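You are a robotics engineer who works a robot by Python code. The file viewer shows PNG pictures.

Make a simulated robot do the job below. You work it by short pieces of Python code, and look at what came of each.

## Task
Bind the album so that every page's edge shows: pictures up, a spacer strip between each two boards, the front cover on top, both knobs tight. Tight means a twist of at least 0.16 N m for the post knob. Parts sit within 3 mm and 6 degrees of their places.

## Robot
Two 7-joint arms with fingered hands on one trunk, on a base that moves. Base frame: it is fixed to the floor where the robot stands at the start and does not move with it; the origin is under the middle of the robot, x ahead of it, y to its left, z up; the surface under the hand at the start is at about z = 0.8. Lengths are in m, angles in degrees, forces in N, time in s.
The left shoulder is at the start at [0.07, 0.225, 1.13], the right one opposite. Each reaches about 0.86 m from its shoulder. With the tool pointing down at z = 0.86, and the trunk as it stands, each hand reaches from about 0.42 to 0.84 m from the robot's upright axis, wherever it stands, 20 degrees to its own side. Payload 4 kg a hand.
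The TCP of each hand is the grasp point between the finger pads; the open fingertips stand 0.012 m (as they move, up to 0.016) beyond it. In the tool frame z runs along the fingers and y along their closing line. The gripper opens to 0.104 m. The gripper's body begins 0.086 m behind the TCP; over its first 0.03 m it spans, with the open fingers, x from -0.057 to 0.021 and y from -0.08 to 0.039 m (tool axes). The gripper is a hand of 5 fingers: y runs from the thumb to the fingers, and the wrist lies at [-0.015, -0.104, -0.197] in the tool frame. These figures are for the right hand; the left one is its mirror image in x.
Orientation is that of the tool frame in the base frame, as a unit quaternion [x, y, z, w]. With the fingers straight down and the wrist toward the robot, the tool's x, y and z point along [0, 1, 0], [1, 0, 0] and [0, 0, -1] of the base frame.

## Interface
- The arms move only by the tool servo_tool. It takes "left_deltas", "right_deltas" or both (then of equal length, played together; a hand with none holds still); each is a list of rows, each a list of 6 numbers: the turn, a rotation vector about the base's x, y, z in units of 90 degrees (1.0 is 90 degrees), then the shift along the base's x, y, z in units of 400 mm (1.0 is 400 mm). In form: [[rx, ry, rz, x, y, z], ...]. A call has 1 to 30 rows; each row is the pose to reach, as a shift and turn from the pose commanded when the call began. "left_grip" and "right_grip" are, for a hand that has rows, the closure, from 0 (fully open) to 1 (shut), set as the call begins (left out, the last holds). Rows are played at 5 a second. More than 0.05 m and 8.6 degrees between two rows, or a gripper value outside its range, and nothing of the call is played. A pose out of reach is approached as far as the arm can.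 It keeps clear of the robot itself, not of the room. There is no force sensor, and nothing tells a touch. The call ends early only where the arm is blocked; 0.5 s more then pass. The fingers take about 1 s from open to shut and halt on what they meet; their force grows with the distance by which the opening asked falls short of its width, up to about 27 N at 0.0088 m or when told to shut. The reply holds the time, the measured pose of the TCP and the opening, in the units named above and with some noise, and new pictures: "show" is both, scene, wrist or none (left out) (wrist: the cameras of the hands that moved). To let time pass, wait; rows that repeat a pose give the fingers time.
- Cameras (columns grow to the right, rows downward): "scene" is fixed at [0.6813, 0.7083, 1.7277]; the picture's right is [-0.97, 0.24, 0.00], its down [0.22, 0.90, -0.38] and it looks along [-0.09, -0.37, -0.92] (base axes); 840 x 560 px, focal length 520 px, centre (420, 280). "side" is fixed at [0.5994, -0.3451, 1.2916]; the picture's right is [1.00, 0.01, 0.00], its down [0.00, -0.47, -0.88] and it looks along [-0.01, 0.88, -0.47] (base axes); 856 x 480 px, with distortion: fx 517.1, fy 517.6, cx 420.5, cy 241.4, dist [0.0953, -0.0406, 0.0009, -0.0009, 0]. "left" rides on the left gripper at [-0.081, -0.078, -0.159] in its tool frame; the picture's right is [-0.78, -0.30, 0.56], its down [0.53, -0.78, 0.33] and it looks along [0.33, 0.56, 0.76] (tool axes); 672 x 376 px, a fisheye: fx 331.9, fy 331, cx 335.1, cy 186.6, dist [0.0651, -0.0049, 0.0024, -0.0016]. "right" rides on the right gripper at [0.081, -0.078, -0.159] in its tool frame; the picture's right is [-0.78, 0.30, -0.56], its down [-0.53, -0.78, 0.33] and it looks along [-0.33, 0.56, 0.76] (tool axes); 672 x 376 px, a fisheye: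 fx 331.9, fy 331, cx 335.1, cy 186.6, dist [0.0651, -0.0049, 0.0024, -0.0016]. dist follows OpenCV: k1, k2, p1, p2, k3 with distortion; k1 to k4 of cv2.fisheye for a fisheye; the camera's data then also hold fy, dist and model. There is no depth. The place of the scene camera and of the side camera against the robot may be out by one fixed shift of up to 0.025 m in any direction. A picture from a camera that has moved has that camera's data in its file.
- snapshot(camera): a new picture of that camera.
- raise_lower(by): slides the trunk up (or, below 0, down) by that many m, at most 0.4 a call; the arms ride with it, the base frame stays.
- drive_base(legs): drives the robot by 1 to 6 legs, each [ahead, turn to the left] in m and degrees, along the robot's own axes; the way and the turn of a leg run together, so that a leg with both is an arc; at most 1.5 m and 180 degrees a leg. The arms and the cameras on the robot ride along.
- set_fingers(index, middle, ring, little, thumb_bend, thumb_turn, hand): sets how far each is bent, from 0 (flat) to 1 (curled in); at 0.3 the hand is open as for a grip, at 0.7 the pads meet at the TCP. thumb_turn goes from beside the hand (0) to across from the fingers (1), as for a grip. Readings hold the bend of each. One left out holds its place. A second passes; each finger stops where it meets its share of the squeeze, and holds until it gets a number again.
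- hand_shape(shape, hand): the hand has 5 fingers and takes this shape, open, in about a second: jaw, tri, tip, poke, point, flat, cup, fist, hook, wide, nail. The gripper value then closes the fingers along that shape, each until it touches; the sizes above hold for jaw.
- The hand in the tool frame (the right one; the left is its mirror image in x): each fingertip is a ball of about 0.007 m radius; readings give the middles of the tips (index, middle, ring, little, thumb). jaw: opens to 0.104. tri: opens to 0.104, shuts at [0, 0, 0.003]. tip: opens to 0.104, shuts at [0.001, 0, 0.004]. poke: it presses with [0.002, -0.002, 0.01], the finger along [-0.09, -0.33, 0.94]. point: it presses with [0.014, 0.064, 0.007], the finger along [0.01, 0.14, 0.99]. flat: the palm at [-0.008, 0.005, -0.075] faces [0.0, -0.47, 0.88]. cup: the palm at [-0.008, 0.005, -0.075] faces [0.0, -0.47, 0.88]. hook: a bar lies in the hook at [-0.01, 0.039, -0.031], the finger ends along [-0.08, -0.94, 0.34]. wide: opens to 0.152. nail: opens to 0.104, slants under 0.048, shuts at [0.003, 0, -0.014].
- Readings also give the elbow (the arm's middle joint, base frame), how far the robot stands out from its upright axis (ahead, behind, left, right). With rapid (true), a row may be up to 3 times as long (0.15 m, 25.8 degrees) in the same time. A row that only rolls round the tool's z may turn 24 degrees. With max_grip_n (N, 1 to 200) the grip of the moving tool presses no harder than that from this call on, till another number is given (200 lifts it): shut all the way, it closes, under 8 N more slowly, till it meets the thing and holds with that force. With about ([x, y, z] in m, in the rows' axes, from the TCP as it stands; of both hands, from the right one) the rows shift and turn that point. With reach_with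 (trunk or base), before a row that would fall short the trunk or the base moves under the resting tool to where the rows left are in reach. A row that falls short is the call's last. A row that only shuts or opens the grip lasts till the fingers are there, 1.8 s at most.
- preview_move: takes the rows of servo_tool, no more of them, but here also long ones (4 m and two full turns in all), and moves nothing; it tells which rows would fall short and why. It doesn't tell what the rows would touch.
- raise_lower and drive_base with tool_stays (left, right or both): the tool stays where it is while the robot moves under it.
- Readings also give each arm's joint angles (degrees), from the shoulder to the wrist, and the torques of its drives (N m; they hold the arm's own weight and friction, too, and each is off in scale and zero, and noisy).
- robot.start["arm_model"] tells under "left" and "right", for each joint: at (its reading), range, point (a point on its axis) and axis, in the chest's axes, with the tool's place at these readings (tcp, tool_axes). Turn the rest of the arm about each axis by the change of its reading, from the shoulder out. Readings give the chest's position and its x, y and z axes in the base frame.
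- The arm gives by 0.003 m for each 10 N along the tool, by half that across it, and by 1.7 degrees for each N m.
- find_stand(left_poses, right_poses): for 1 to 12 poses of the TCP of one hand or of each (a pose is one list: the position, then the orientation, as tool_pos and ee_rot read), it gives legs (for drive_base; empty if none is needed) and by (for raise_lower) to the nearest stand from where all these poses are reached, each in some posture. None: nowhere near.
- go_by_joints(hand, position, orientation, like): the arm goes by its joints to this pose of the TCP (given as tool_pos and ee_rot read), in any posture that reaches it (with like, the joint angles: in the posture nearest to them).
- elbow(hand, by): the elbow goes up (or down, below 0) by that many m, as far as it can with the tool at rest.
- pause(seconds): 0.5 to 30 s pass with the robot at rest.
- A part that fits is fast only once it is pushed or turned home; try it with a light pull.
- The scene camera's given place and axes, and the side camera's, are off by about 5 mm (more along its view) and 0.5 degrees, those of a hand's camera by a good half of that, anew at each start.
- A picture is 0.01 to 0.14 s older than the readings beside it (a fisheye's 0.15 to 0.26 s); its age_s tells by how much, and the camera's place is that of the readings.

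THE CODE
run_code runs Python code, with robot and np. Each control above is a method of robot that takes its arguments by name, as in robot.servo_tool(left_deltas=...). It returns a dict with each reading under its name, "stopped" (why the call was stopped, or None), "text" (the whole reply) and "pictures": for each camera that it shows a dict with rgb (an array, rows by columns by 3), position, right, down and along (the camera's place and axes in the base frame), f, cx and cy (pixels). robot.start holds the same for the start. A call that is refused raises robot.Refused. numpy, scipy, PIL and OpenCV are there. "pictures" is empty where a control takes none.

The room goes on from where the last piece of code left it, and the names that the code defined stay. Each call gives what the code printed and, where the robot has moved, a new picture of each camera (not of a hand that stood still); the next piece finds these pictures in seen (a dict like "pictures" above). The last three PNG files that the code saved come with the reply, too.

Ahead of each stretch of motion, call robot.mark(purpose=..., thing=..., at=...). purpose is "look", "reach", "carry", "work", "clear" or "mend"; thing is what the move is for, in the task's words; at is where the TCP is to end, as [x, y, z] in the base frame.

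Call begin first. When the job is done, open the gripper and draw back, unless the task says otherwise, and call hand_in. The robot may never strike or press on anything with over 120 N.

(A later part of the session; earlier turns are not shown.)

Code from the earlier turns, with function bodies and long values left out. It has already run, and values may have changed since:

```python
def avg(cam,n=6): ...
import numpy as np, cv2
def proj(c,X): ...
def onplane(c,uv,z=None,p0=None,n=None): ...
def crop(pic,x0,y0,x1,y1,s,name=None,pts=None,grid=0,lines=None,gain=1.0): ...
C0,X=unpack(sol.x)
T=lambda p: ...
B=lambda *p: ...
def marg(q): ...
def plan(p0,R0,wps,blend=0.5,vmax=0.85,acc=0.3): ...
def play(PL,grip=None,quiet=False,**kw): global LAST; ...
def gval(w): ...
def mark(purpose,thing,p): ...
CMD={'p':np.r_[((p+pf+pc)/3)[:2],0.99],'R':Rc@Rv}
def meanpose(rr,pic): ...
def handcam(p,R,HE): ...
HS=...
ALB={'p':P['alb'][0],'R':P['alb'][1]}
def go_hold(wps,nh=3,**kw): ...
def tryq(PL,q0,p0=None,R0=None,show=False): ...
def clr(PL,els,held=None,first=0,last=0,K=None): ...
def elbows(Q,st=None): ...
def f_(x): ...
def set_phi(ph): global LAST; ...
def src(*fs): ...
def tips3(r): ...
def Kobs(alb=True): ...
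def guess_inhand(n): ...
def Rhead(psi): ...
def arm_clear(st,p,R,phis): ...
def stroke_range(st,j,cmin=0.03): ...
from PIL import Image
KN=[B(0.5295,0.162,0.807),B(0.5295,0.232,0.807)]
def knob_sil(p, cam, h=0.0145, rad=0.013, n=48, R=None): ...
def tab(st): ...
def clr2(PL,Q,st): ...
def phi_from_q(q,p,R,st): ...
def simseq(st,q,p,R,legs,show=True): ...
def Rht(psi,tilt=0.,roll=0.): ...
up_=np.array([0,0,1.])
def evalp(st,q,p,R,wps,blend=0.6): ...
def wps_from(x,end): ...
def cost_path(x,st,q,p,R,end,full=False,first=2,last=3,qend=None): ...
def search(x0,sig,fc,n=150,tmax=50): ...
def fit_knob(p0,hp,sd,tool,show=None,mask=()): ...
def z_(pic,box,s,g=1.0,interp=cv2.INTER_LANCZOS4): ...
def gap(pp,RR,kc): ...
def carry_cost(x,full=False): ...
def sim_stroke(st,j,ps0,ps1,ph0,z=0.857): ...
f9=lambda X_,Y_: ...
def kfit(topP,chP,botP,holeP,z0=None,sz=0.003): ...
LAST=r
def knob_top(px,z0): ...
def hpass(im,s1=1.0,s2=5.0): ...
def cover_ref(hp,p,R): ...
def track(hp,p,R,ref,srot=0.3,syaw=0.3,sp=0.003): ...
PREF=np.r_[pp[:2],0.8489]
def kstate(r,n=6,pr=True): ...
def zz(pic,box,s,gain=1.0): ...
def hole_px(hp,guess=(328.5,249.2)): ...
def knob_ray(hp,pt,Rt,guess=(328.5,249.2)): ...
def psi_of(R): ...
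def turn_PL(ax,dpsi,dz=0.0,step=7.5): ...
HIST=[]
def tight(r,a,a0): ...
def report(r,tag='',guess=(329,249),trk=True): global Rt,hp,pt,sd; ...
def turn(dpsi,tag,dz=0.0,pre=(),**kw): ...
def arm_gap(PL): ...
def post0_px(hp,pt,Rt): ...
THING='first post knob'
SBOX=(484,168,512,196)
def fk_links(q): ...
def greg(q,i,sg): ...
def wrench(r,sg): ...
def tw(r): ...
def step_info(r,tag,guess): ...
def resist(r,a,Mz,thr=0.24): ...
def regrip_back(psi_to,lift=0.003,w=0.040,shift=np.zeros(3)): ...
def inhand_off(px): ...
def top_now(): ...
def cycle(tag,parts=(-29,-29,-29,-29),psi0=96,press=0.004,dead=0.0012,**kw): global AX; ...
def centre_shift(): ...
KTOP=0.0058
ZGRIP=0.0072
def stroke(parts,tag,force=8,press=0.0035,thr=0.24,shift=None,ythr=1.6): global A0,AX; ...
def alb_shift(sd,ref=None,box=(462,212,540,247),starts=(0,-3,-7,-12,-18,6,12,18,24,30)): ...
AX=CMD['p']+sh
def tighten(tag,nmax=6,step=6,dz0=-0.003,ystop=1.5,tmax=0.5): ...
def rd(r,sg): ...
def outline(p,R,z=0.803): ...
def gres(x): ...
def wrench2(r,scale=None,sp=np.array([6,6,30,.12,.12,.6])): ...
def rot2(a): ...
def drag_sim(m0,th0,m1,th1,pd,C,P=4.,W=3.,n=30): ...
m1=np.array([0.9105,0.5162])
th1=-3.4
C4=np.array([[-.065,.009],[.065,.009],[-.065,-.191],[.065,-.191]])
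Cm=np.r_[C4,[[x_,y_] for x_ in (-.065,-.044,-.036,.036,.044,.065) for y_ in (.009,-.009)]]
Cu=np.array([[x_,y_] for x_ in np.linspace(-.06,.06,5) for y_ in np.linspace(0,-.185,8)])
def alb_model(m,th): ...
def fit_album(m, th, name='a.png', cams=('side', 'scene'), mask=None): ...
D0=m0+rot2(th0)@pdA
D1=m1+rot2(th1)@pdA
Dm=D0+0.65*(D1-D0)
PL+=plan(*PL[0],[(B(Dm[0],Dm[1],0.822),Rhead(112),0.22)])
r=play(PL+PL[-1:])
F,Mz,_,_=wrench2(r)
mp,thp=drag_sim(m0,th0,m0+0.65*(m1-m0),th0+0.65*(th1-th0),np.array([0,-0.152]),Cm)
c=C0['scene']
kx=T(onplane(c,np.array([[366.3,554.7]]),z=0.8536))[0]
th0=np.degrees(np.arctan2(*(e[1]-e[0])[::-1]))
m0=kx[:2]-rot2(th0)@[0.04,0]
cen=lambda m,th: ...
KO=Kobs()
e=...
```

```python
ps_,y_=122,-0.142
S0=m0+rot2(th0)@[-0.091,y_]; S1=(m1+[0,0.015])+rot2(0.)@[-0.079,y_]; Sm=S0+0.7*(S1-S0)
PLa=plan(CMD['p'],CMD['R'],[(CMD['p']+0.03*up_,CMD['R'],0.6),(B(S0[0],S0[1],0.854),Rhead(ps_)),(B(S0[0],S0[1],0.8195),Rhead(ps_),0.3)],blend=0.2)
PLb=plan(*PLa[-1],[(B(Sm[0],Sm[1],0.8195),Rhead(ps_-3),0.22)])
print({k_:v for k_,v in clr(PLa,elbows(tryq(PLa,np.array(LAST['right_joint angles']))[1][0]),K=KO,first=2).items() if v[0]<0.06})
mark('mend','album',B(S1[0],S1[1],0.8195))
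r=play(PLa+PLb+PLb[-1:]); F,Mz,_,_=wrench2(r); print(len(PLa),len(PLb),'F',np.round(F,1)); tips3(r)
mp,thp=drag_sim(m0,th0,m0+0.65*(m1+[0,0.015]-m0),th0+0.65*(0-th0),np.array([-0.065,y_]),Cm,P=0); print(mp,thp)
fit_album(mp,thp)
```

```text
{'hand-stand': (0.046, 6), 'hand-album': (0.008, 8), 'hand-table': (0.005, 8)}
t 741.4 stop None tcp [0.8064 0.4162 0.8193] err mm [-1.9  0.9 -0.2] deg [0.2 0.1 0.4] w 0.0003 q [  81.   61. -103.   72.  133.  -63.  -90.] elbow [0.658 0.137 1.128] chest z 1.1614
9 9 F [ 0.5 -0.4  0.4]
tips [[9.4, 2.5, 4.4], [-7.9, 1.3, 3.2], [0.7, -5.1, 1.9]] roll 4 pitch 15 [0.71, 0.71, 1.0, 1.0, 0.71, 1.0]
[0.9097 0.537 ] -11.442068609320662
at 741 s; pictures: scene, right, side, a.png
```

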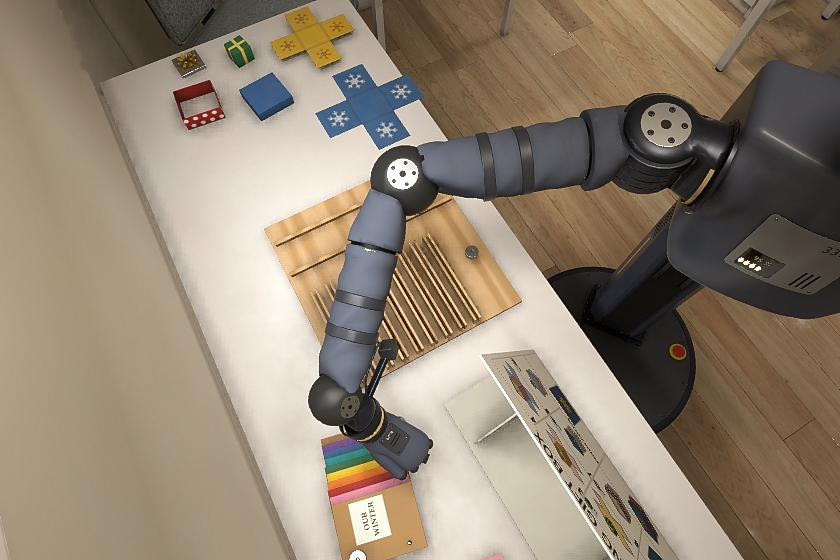

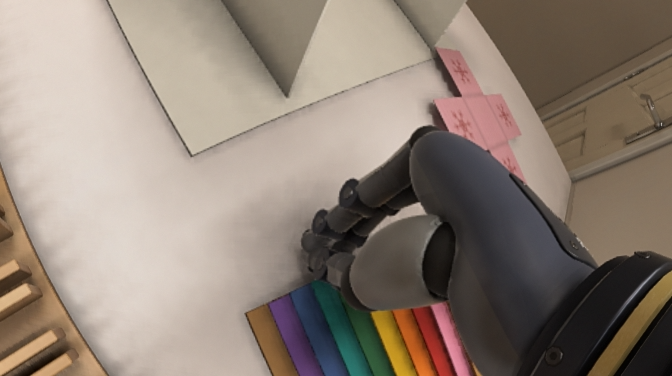

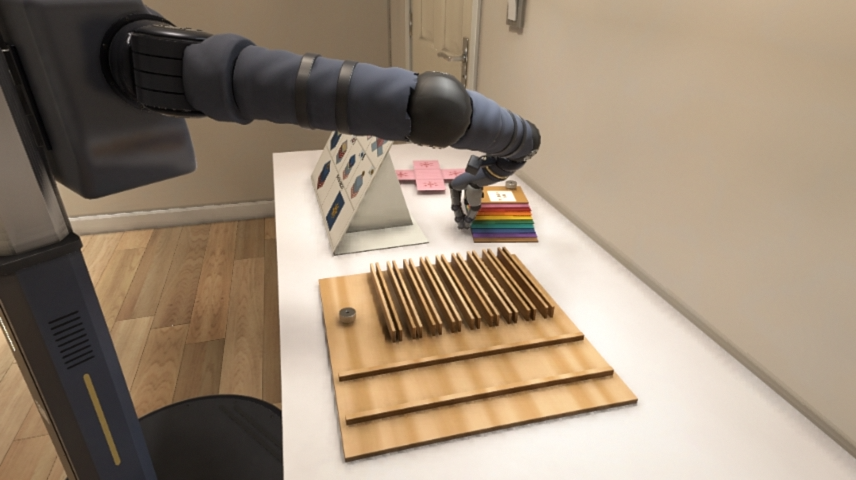

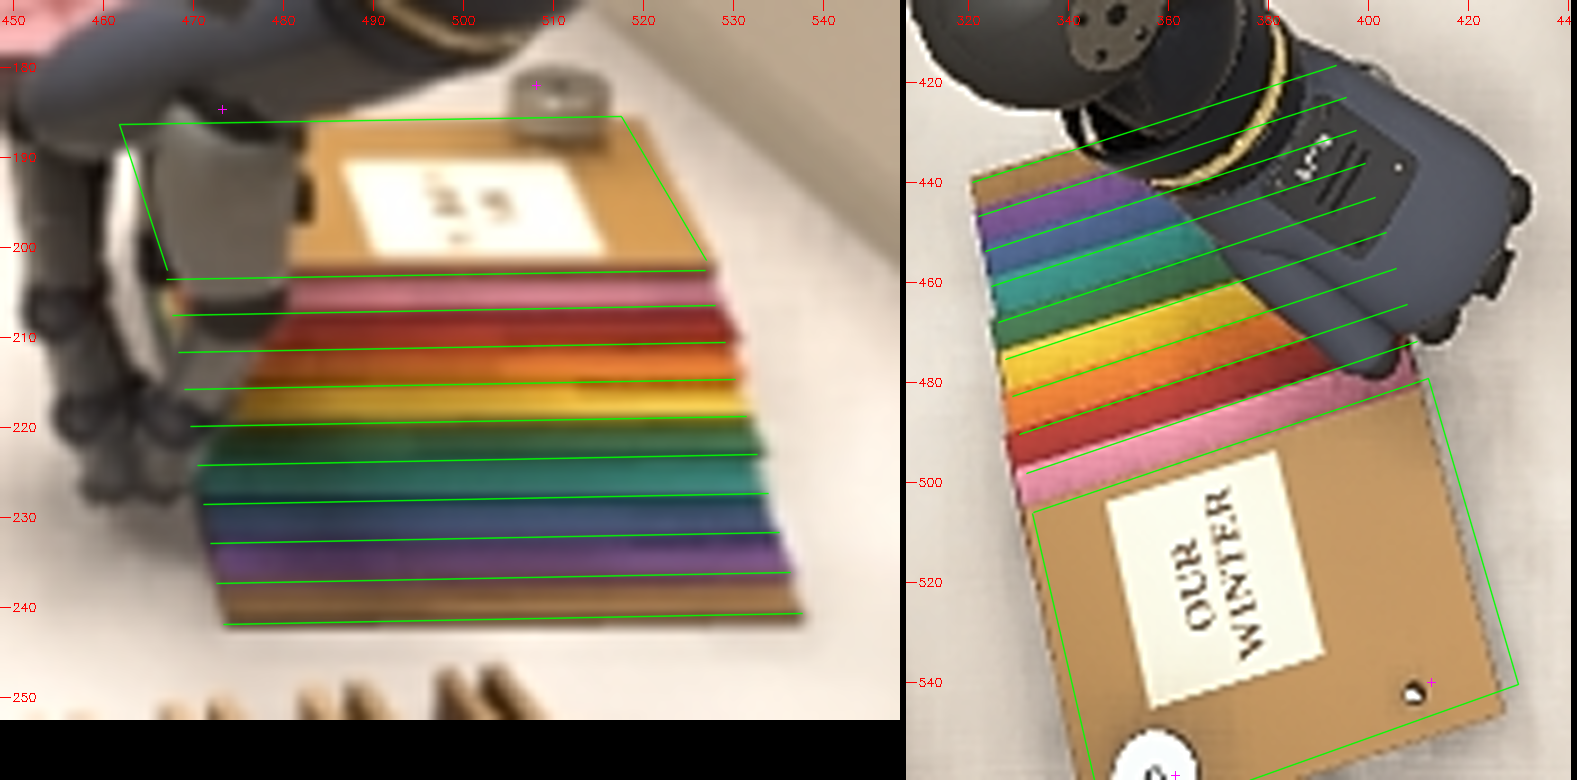

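```python
for f in [plan,play,go_hold,mark,avg,meanpose,handcam,proj,onplane,crop,alb_model,fit_album,set_phi,tryq,evalp,clr,elbows,gval,T,B,Rhead,Rht,psi_of]:
    try:
        print(src(f))
    except Exception as e:
        print('ERR',f,e)
```

```text
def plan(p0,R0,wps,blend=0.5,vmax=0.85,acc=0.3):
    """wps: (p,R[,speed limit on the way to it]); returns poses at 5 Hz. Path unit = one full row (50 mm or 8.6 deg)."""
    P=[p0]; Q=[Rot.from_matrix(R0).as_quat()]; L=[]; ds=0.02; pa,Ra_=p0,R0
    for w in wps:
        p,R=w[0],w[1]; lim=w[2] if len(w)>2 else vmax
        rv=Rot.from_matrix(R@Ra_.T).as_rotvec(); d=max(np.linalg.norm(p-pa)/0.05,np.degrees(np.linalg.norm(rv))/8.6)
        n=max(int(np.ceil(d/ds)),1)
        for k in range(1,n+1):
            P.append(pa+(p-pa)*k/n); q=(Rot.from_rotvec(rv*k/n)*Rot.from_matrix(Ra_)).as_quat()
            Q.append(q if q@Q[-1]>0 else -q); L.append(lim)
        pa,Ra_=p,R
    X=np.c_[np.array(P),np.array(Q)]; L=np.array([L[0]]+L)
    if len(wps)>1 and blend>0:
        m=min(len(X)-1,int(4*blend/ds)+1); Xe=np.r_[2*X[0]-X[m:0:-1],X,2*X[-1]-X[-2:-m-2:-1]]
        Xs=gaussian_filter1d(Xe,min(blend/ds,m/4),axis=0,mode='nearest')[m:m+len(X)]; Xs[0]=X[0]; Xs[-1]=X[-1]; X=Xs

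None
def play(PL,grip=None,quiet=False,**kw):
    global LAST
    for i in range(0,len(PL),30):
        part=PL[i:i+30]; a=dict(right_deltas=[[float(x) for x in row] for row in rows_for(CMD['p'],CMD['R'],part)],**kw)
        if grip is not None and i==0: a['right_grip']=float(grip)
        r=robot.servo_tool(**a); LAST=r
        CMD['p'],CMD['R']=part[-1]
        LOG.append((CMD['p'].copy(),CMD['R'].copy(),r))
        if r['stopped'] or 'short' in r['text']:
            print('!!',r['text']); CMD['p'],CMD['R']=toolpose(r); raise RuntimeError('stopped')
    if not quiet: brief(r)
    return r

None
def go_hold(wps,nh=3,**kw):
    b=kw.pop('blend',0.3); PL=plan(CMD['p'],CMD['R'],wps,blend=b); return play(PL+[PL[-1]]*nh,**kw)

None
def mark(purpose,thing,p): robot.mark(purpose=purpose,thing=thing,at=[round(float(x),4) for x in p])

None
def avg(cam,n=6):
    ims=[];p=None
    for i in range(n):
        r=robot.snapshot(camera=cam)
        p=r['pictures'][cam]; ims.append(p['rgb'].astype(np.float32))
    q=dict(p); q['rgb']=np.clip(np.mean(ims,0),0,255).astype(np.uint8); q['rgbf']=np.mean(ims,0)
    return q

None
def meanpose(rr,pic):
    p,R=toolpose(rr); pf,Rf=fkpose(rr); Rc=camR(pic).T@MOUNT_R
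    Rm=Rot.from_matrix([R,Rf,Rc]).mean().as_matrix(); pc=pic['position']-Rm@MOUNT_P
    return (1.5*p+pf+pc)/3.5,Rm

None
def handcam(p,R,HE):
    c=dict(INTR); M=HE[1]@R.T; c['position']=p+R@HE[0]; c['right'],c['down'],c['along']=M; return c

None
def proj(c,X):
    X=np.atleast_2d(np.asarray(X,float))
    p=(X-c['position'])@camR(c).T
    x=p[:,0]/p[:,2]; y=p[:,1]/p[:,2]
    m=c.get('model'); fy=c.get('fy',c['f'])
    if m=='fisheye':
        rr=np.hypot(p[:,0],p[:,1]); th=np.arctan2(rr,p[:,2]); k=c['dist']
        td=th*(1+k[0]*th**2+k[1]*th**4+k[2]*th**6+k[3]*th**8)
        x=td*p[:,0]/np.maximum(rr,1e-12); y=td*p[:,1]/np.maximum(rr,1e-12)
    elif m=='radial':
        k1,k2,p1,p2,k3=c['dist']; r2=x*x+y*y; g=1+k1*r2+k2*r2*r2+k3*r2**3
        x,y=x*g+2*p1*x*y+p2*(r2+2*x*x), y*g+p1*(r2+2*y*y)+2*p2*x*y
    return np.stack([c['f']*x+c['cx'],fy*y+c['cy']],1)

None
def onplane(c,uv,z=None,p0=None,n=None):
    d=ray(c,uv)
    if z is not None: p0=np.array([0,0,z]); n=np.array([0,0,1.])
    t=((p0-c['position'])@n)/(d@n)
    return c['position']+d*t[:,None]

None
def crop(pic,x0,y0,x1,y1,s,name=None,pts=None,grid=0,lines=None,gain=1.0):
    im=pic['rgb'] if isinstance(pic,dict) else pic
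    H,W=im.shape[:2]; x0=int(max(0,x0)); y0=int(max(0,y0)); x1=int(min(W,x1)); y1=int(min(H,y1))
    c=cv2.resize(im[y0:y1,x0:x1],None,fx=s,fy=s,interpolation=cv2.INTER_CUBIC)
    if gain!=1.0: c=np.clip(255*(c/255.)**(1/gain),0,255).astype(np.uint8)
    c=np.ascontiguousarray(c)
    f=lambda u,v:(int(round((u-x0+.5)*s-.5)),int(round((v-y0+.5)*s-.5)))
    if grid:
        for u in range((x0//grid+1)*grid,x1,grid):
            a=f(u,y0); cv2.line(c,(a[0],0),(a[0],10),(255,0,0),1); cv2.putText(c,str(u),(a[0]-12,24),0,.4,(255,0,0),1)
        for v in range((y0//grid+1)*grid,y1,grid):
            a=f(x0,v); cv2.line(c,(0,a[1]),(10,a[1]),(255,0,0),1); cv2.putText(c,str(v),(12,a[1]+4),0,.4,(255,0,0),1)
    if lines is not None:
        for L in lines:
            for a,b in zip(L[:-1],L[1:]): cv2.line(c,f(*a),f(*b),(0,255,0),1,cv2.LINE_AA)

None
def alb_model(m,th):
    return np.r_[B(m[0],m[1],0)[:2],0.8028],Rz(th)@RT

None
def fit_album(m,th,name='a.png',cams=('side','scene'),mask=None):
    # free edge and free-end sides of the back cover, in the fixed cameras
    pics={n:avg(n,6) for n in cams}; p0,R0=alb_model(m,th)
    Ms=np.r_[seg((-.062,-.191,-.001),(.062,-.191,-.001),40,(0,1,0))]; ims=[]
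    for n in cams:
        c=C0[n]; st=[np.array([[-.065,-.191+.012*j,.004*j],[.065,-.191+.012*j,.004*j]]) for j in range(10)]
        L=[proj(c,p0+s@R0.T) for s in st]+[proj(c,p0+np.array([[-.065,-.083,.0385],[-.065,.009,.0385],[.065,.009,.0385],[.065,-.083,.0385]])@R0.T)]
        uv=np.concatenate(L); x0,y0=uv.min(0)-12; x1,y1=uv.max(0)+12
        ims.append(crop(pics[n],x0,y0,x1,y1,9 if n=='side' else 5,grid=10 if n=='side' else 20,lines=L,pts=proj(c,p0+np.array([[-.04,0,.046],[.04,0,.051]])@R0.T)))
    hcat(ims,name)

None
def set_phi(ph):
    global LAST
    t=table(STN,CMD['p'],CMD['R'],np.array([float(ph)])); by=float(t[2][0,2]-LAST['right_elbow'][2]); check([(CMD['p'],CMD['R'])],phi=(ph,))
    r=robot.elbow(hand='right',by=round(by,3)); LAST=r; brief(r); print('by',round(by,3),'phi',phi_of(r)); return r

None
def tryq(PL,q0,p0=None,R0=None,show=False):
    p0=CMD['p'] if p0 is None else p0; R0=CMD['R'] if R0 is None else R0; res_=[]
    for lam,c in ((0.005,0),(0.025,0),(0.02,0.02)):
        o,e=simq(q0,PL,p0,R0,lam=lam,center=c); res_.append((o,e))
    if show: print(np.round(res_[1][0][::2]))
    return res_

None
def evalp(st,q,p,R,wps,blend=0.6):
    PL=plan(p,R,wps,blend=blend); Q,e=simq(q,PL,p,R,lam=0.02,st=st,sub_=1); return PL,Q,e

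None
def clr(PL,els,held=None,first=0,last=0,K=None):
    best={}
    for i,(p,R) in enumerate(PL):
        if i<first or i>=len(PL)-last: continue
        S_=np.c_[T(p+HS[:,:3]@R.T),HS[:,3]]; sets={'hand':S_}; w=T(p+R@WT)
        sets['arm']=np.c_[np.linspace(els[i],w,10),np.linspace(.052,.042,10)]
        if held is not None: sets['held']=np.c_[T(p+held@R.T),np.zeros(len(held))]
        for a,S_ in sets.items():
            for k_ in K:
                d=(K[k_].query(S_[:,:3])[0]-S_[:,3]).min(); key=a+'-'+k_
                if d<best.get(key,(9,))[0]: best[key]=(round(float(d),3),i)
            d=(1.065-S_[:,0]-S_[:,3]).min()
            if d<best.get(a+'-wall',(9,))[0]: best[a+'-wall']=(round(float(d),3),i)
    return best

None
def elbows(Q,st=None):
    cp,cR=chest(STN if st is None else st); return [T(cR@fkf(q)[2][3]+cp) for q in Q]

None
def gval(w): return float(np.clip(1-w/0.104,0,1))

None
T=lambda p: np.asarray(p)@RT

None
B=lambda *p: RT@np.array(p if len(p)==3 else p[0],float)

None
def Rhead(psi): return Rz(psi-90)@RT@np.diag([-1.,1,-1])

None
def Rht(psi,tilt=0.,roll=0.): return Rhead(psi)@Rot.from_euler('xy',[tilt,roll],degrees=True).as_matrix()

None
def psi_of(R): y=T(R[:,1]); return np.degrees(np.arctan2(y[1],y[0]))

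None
at 741 s; pictures: none, as the robot has not moved
```

```python
for n in ['turn_PL','arm_gap','stroke','regrip_back','cycle','centre_shift','cover_ref','track','alb_shift','hole_px','knob_top','knob_ray','report','step_info','tighten','wrench2','drag_sim','brief','z_','zz','hcat','tips3','search','cost_path','wps_from','check']:
    try:
        src(globals()[n])
    except Exception as e:
        print('ERR',n,e)
```

```text
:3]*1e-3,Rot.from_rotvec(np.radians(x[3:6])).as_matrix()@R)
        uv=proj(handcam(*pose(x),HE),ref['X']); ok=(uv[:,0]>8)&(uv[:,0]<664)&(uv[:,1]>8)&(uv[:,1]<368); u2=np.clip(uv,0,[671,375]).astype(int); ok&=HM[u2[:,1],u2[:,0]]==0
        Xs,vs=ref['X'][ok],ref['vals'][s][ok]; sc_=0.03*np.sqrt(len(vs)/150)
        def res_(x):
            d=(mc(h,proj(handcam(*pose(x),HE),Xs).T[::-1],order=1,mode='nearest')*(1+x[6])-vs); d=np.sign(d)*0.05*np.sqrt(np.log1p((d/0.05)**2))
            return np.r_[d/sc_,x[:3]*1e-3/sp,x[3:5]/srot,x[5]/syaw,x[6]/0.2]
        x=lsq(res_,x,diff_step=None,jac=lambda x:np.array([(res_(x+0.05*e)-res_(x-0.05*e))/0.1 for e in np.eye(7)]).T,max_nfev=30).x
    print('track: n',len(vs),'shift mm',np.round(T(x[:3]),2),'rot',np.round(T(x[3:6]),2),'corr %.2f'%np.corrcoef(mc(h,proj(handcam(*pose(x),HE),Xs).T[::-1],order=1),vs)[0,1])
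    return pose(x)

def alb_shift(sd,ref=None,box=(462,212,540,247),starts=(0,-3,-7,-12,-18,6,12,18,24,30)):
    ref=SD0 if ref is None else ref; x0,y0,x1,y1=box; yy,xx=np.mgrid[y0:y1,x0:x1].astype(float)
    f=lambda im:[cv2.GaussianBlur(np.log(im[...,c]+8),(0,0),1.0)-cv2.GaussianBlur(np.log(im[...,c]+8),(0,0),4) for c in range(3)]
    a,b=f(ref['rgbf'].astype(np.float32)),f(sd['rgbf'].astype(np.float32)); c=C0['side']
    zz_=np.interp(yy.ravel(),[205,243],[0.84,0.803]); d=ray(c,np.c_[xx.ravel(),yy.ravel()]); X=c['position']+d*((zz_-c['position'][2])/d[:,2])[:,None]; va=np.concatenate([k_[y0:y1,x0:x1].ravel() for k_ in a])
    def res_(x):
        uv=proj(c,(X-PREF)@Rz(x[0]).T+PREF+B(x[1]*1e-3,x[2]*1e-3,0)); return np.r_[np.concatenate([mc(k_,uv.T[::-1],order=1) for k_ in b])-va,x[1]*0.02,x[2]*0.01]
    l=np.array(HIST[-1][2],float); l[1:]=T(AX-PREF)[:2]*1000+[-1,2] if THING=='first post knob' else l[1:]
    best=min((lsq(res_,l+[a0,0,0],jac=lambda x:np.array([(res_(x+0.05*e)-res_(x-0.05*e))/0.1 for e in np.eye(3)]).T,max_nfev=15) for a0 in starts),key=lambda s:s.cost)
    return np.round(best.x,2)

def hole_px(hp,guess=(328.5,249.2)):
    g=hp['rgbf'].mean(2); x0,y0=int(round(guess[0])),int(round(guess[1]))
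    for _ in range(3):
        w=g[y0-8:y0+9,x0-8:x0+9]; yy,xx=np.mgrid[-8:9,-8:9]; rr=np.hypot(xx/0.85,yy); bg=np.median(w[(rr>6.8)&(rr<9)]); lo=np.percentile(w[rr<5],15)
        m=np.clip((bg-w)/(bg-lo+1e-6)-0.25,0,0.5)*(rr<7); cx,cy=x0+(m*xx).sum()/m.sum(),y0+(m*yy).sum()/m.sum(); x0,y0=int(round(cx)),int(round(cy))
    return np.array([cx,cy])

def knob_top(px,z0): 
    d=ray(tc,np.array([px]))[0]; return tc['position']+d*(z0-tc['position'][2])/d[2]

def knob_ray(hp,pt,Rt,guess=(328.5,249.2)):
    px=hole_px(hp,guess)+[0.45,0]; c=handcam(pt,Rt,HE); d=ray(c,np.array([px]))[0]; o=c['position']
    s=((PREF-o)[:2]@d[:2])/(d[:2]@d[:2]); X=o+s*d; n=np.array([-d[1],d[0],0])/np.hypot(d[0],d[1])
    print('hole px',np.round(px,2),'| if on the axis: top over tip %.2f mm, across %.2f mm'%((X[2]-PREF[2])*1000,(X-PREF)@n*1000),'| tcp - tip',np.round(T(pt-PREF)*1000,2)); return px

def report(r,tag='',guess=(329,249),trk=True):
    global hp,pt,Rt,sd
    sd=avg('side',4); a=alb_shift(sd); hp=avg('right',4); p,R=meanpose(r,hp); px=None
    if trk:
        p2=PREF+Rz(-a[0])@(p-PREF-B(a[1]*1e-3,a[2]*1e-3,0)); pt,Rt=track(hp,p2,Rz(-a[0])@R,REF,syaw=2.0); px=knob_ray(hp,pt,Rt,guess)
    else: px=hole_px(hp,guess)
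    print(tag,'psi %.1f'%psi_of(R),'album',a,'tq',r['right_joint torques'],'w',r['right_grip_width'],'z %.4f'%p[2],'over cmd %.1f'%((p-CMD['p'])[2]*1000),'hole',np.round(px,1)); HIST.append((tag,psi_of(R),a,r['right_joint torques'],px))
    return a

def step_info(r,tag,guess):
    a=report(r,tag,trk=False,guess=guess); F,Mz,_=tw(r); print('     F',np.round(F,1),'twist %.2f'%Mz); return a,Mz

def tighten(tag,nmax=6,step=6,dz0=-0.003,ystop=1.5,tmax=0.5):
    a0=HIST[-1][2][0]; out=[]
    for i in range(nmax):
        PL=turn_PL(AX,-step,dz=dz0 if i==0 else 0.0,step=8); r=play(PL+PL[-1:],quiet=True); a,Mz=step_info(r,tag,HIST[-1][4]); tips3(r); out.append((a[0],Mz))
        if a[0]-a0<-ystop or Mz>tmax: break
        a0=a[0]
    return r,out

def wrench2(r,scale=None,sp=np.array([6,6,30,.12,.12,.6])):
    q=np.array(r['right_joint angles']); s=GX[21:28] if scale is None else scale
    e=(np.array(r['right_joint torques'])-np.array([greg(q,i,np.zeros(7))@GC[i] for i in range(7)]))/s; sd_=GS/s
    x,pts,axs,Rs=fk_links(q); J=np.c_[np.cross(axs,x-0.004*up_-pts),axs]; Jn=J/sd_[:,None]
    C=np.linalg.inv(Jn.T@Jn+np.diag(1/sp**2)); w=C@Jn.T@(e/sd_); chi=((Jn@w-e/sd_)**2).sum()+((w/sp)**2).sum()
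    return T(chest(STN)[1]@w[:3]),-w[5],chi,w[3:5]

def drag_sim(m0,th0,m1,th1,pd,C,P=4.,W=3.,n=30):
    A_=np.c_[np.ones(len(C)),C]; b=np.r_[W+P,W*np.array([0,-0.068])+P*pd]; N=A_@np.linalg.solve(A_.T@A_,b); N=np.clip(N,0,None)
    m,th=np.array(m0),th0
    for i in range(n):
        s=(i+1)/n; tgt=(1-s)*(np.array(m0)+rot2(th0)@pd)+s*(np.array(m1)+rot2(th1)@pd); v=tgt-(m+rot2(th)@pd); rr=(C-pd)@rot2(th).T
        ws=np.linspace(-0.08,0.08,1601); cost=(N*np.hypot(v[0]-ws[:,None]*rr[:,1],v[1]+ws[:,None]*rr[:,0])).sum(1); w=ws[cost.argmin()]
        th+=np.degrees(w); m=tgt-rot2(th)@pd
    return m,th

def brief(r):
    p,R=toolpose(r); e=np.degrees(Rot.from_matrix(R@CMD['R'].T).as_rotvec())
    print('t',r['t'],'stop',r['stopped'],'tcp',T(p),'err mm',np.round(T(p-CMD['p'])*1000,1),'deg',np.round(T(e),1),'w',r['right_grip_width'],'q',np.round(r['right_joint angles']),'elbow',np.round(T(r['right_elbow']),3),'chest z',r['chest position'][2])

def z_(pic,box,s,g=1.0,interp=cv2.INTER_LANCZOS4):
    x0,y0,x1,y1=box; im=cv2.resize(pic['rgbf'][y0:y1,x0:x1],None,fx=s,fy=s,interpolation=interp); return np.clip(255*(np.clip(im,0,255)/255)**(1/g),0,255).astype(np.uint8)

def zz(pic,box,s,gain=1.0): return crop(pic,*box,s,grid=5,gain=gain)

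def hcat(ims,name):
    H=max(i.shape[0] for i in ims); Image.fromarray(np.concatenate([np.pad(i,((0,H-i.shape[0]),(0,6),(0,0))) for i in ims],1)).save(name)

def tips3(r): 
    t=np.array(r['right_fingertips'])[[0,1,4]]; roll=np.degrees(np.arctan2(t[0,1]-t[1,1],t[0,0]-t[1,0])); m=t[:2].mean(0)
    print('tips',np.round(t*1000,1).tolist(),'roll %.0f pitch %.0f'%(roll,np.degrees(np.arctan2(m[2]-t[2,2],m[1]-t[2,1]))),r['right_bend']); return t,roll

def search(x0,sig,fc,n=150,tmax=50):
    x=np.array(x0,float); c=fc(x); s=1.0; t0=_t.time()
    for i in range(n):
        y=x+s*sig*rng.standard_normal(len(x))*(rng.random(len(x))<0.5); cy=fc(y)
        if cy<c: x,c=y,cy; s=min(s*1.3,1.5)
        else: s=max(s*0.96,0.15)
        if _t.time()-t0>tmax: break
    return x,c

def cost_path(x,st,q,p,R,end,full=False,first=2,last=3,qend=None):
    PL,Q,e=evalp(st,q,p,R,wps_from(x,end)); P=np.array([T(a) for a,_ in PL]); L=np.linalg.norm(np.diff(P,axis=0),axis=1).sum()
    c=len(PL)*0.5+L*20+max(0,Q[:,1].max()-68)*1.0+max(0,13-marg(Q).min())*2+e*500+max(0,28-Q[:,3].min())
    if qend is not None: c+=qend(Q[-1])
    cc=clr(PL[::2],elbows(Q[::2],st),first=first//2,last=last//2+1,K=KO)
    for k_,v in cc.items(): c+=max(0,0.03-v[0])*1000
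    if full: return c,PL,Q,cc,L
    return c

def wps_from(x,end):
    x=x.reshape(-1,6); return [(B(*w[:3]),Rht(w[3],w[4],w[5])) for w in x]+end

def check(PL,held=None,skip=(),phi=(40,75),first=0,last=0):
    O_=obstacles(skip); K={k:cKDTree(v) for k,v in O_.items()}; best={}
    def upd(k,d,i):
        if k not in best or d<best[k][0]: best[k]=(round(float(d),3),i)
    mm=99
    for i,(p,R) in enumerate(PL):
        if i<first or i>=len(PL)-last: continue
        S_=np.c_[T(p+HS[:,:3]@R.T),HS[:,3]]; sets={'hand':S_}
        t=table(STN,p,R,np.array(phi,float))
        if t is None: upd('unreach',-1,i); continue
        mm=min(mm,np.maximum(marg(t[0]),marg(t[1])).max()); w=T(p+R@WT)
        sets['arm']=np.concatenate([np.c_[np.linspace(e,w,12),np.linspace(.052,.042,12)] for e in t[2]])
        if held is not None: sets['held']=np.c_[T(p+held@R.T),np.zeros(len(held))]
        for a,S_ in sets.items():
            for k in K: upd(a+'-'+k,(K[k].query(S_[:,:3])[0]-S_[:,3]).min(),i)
at 741 s; pictures: none, as the robot has not moved
```

```python
fit_album((0.915,0.538),-12.5,'a.png')
sc=avg('scene',4); sd=avg('side',4); hp=avg('right',3)
Image.fromarray(sc['rgb']).save('b.png'); Image.fromarray(np.vstack([sd['rgb'],np.pad(hp['rgb'],((0,0),(0,856-672),(0,0)))])).save('c.png')
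print(T(CMD['p']),psi_of(CMD['R']),S1)
```

```text
[0.8083 0.4153 0.8195] 119.0 [0.8315 0.3892]
at 741 s; pictures: a.png, b.png, c.png
```

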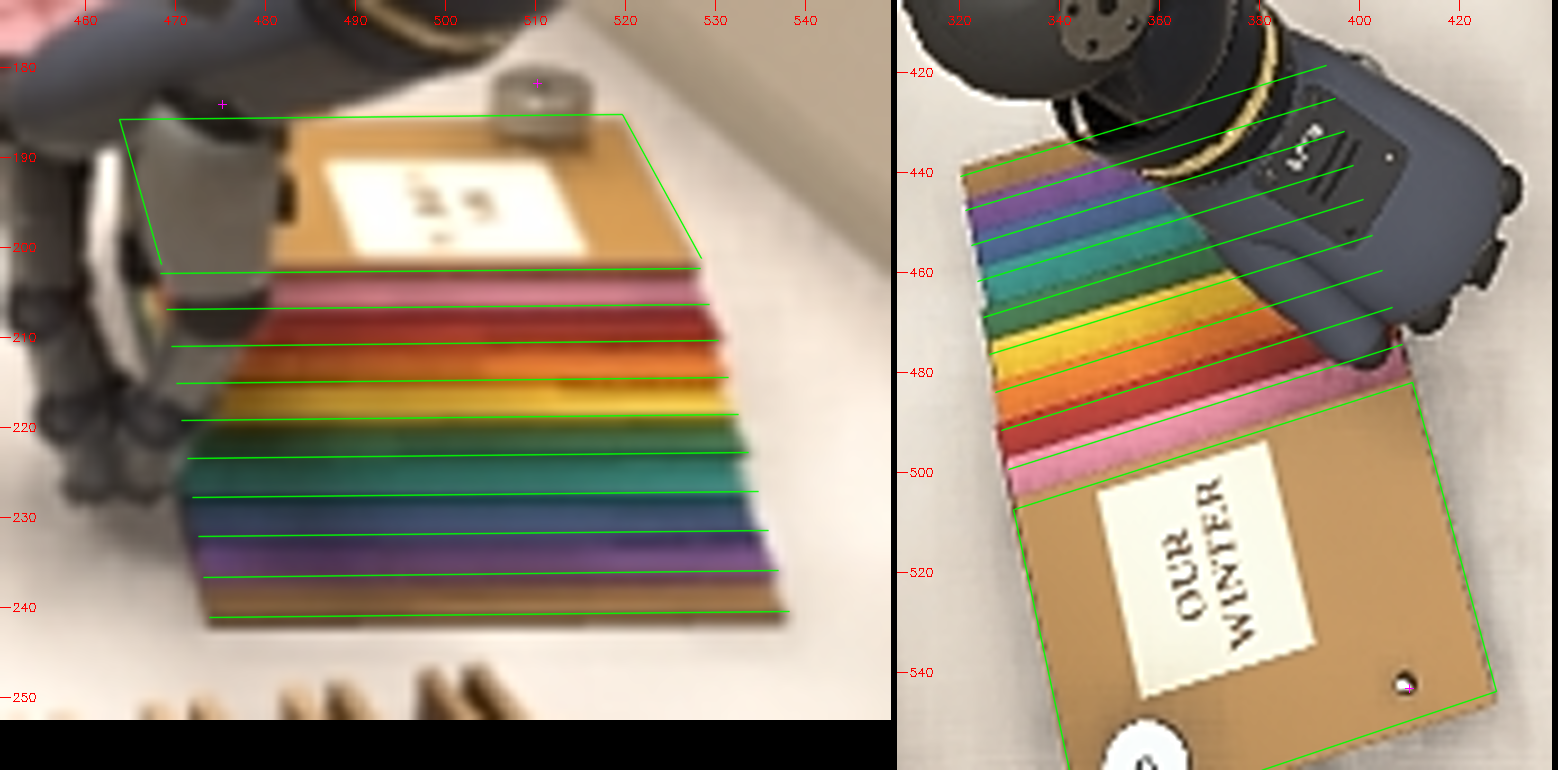

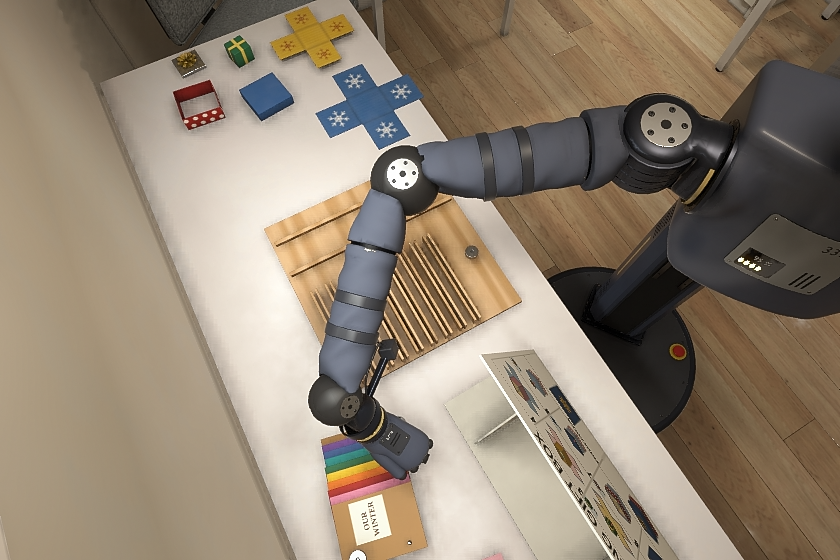

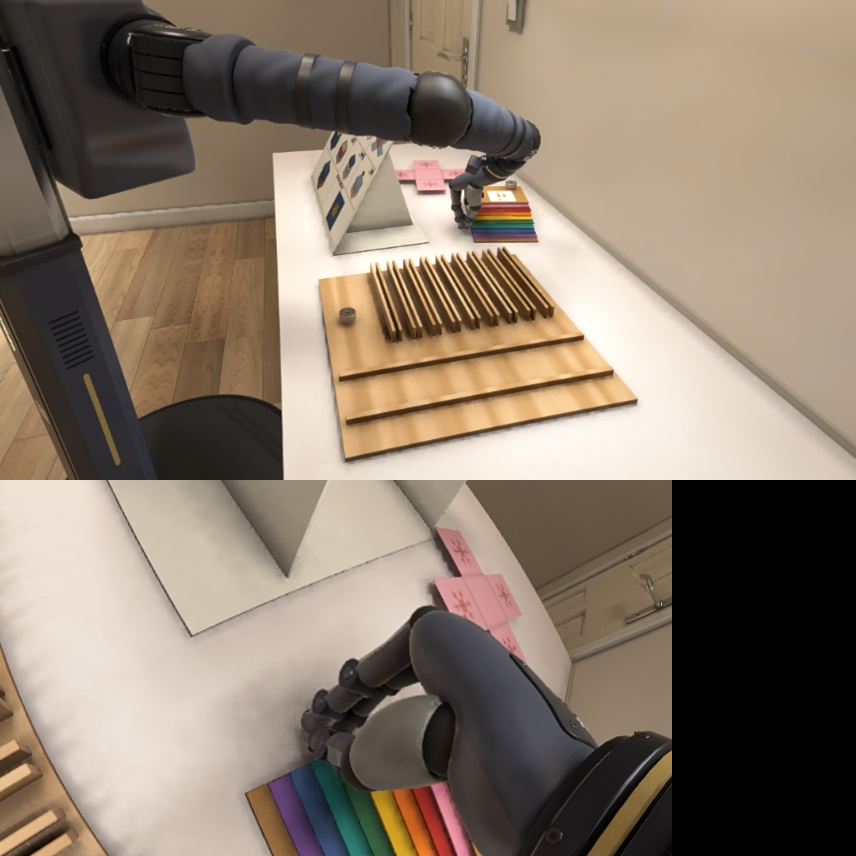

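```python
for n in ['turn_PL','arm_gap','stroke','regrip_back','cycle','centre_shift','cover_ref']:
    src(globals()[n])
```

```text
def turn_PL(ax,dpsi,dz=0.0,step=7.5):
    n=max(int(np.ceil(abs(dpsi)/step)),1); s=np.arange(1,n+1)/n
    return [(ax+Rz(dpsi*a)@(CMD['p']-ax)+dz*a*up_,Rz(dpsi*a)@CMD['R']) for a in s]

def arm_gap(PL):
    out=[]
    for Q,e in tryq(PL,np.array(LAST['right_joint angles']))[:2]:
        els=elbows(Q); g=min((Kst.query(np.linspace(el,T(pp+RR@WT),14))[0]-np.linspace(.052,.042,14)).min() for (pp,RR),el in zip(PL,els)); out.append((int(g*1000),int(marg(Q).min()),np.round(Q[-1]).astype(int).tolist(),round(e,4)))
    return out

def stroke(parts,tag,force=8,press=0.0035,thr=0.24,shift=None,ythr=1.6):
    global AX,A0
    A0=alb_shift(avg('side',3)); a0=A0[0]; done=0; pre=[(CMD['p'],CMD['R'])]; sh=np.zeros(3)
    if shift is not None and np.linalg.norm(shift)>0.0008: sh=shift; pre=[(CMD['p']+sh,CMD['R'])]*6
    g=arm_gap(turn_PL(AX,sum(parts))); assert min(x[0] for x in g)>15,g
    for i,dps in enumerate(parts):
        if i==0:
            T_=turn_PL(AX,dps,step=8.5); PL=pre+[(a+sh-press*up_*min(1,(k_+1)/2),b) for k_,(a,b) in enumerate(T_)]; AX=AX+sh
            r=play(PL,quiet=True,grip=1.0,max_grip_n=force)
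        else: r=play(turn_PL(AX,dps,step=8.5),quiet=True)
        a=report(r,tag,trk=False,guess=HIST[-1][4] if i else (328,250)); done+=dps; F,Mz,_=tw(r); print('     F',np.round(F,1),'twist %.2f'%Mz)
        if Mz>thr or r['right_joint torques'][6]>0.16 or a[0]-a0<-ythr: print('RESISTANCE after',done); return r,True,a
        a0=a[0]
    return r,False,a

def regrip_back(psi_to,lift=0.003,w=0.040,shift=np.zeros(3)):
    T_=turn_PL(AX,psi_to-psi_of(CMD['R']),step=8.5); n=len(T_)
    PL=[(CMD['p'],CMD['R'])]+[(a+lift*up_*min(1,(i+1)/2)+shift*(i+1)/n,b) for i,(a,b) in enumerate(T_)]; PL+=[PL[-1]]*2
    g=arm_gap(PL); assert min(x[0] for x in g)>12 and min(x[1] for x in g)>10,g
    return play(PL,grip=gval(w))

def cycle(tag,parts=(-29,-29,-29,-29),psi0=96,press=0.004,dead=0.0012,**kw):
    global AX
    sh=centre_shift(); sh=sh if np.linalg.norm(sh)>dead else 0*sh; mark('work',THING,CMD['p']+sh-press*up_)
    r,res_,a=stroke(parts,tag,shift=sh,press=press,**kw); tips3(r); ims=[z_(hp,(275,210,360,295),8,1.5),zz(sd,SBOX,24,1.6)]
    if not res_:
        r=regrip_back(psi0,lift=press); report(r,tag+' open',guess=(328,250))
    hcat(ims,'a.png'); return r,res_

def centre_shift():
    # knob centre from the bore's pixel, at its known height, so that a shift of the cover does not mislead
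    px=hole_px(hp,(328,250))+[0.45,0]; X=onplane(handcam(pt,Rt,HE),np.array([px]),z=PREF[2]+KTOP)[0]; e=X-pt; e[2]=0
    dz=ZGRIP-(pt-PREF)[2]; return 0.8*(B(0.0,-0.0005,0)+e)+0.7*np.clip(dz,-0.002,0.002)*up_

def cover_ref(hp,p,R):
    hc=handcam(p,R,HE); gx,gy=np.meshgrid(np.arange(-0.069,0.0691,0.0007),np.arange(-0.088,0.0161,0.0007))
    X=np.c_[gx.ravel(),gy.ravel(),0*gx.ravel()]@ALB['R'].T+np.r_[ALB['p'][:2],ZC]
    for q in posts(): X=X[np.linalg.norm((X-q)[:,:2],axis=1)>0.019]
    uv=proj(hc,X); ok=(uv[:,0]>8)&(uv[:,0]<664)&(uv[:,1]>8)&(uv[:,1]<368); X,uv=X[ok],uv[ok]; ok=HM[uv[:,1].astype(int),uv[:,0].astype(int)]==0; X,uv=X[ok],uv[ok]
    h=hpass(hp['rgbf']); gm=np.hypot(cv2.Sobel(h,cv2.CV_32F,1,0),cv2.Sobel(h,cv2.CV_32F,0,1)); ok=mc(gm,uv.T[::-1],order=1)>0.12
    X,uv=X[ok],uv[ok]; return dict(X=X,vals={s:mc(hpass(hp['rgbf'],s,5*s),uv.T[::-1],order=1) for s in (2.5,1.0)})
at 741 s; pictures: none, as the robot has not moved
```

```python
src(track)
print('PREF',T(PREF),'AX',T(AX),'KTOP',KTOP,'ZGRIP',ZGRIP,'SBOX',SBOX,'THING',THING)
print('KN',[T(k) for k in KN]); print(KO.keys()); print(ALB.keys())
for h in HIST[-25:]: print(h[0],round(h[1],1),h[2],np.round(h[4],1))
```

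```text
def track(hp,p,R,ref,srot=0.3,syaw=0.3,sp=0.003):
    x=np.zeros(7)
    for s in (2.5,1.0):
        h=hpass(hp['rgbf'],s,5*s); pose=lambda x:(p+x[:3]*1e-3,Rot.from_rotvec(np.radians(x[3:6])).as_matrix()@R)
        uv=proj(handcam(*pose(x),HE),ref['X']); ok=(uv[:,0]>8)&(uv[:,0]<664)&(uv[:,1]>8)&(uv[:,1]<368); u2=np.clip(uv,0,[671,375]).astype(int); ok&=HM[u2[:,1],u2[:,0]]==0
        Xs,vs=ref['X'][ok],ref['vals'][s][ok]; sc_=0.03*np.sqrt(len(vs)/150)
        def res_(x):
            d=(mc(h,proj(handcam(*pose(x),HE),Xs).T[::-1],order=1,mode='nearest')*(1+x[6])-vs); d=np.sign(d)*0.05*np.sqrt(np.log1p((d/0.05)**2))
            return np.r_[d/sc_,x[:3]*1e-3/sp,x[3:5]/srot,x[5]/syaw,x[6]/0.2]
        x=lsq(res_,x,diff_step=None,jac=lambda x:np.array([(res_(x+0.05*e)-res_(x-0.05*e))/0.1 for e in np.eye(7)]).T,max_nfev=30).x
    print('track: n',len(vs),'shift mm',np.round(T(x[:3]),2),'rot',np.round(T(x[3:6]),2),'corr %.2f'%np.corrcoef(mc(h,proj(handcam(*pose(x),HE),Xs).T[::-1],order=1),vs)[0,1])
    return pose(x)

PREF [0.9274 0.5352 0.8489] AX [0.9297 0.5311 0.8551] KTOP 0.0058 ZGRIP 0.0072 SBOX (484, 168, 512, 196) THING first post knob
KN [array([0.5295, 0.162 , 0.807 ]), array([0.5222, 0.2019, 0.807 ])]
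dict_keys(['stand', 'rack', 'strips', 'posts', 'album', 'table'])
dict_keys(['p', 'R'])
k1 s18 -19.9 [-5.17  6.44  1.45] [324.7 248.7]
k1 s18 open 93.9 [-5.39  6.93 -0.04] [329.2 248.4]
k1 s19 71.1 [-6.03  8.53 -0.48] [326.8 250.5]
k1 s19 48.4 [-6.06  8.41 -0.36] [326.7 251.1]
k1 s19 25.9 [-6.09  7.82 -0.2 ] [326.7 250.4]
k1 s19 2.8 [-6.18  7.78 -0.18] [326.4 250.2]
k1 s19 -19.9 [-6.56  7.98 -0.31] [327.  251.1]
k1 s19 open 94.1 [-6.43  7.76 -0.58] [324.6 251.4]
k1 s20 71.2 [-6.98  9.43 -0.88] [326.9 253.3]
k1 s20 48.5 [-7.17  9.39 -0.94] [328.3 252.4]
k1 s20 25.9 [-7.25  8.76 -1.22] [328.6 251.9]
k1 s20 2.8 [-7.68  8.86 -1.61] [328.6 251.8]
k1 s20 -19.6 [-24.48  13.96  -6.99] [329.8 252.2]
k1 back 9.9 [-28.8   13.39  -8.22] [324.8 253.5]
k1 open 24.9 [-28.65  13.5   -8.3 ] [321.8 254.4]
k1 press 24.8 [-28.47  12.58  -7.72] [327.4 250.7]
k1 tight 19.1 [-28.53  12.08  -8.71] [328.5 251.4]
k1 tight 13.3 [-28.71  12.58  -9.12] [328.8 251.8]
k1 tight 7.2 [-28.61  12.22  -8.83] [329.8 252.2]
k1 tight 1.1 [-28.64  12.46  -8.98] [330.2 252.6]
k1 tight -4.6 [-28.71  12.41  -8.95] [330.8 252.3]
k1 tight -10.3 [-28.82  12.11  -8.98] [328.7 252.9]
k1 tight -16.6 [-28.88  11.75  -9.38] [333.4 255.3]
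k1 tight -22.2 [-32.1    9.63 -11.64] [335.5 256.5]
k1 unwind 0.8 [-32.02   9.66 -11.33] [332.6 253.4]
at 741 s; pictures: none, as the robot has not moved
```

```python
pE=B(S1[0],S1[1],0.8195)
PL=plan(CMD['p'],CMD['R'],[(pE,CMD['R'],0.15)],blend=0)
print(len(PL),arm_gap(PL))
mark('mend','album',pE)
r=play(PL+PL[-1:]); print(wrench2(r)[:2])
fit_album((0.916,0.527),-2.5,'a.png')
```

```text
6 [(127, 29, [80, 61, -102, 65, 134, -68, -96], np.float64(0.0)), (127, 29, [80, 61, -102, 65, 134, -68, -96], np.float64(0.0))]
t 743.1 stop None tcp [0.8296 0.3913 0.8189] err mm [-1.9  2.1 -0.6] deg [0.3 0.3 0.3] w 0.0003 q [  79.   61. -101.   65.  134.  -68.  -96.] elbow [0.659 0.139 1.126] chest z 1.1614
(array([ 0.7774, -0.4062,  0.2879]), np.float64(0.02714764931540625))
at 751 s; pictures: scene, right, side, a.png
```

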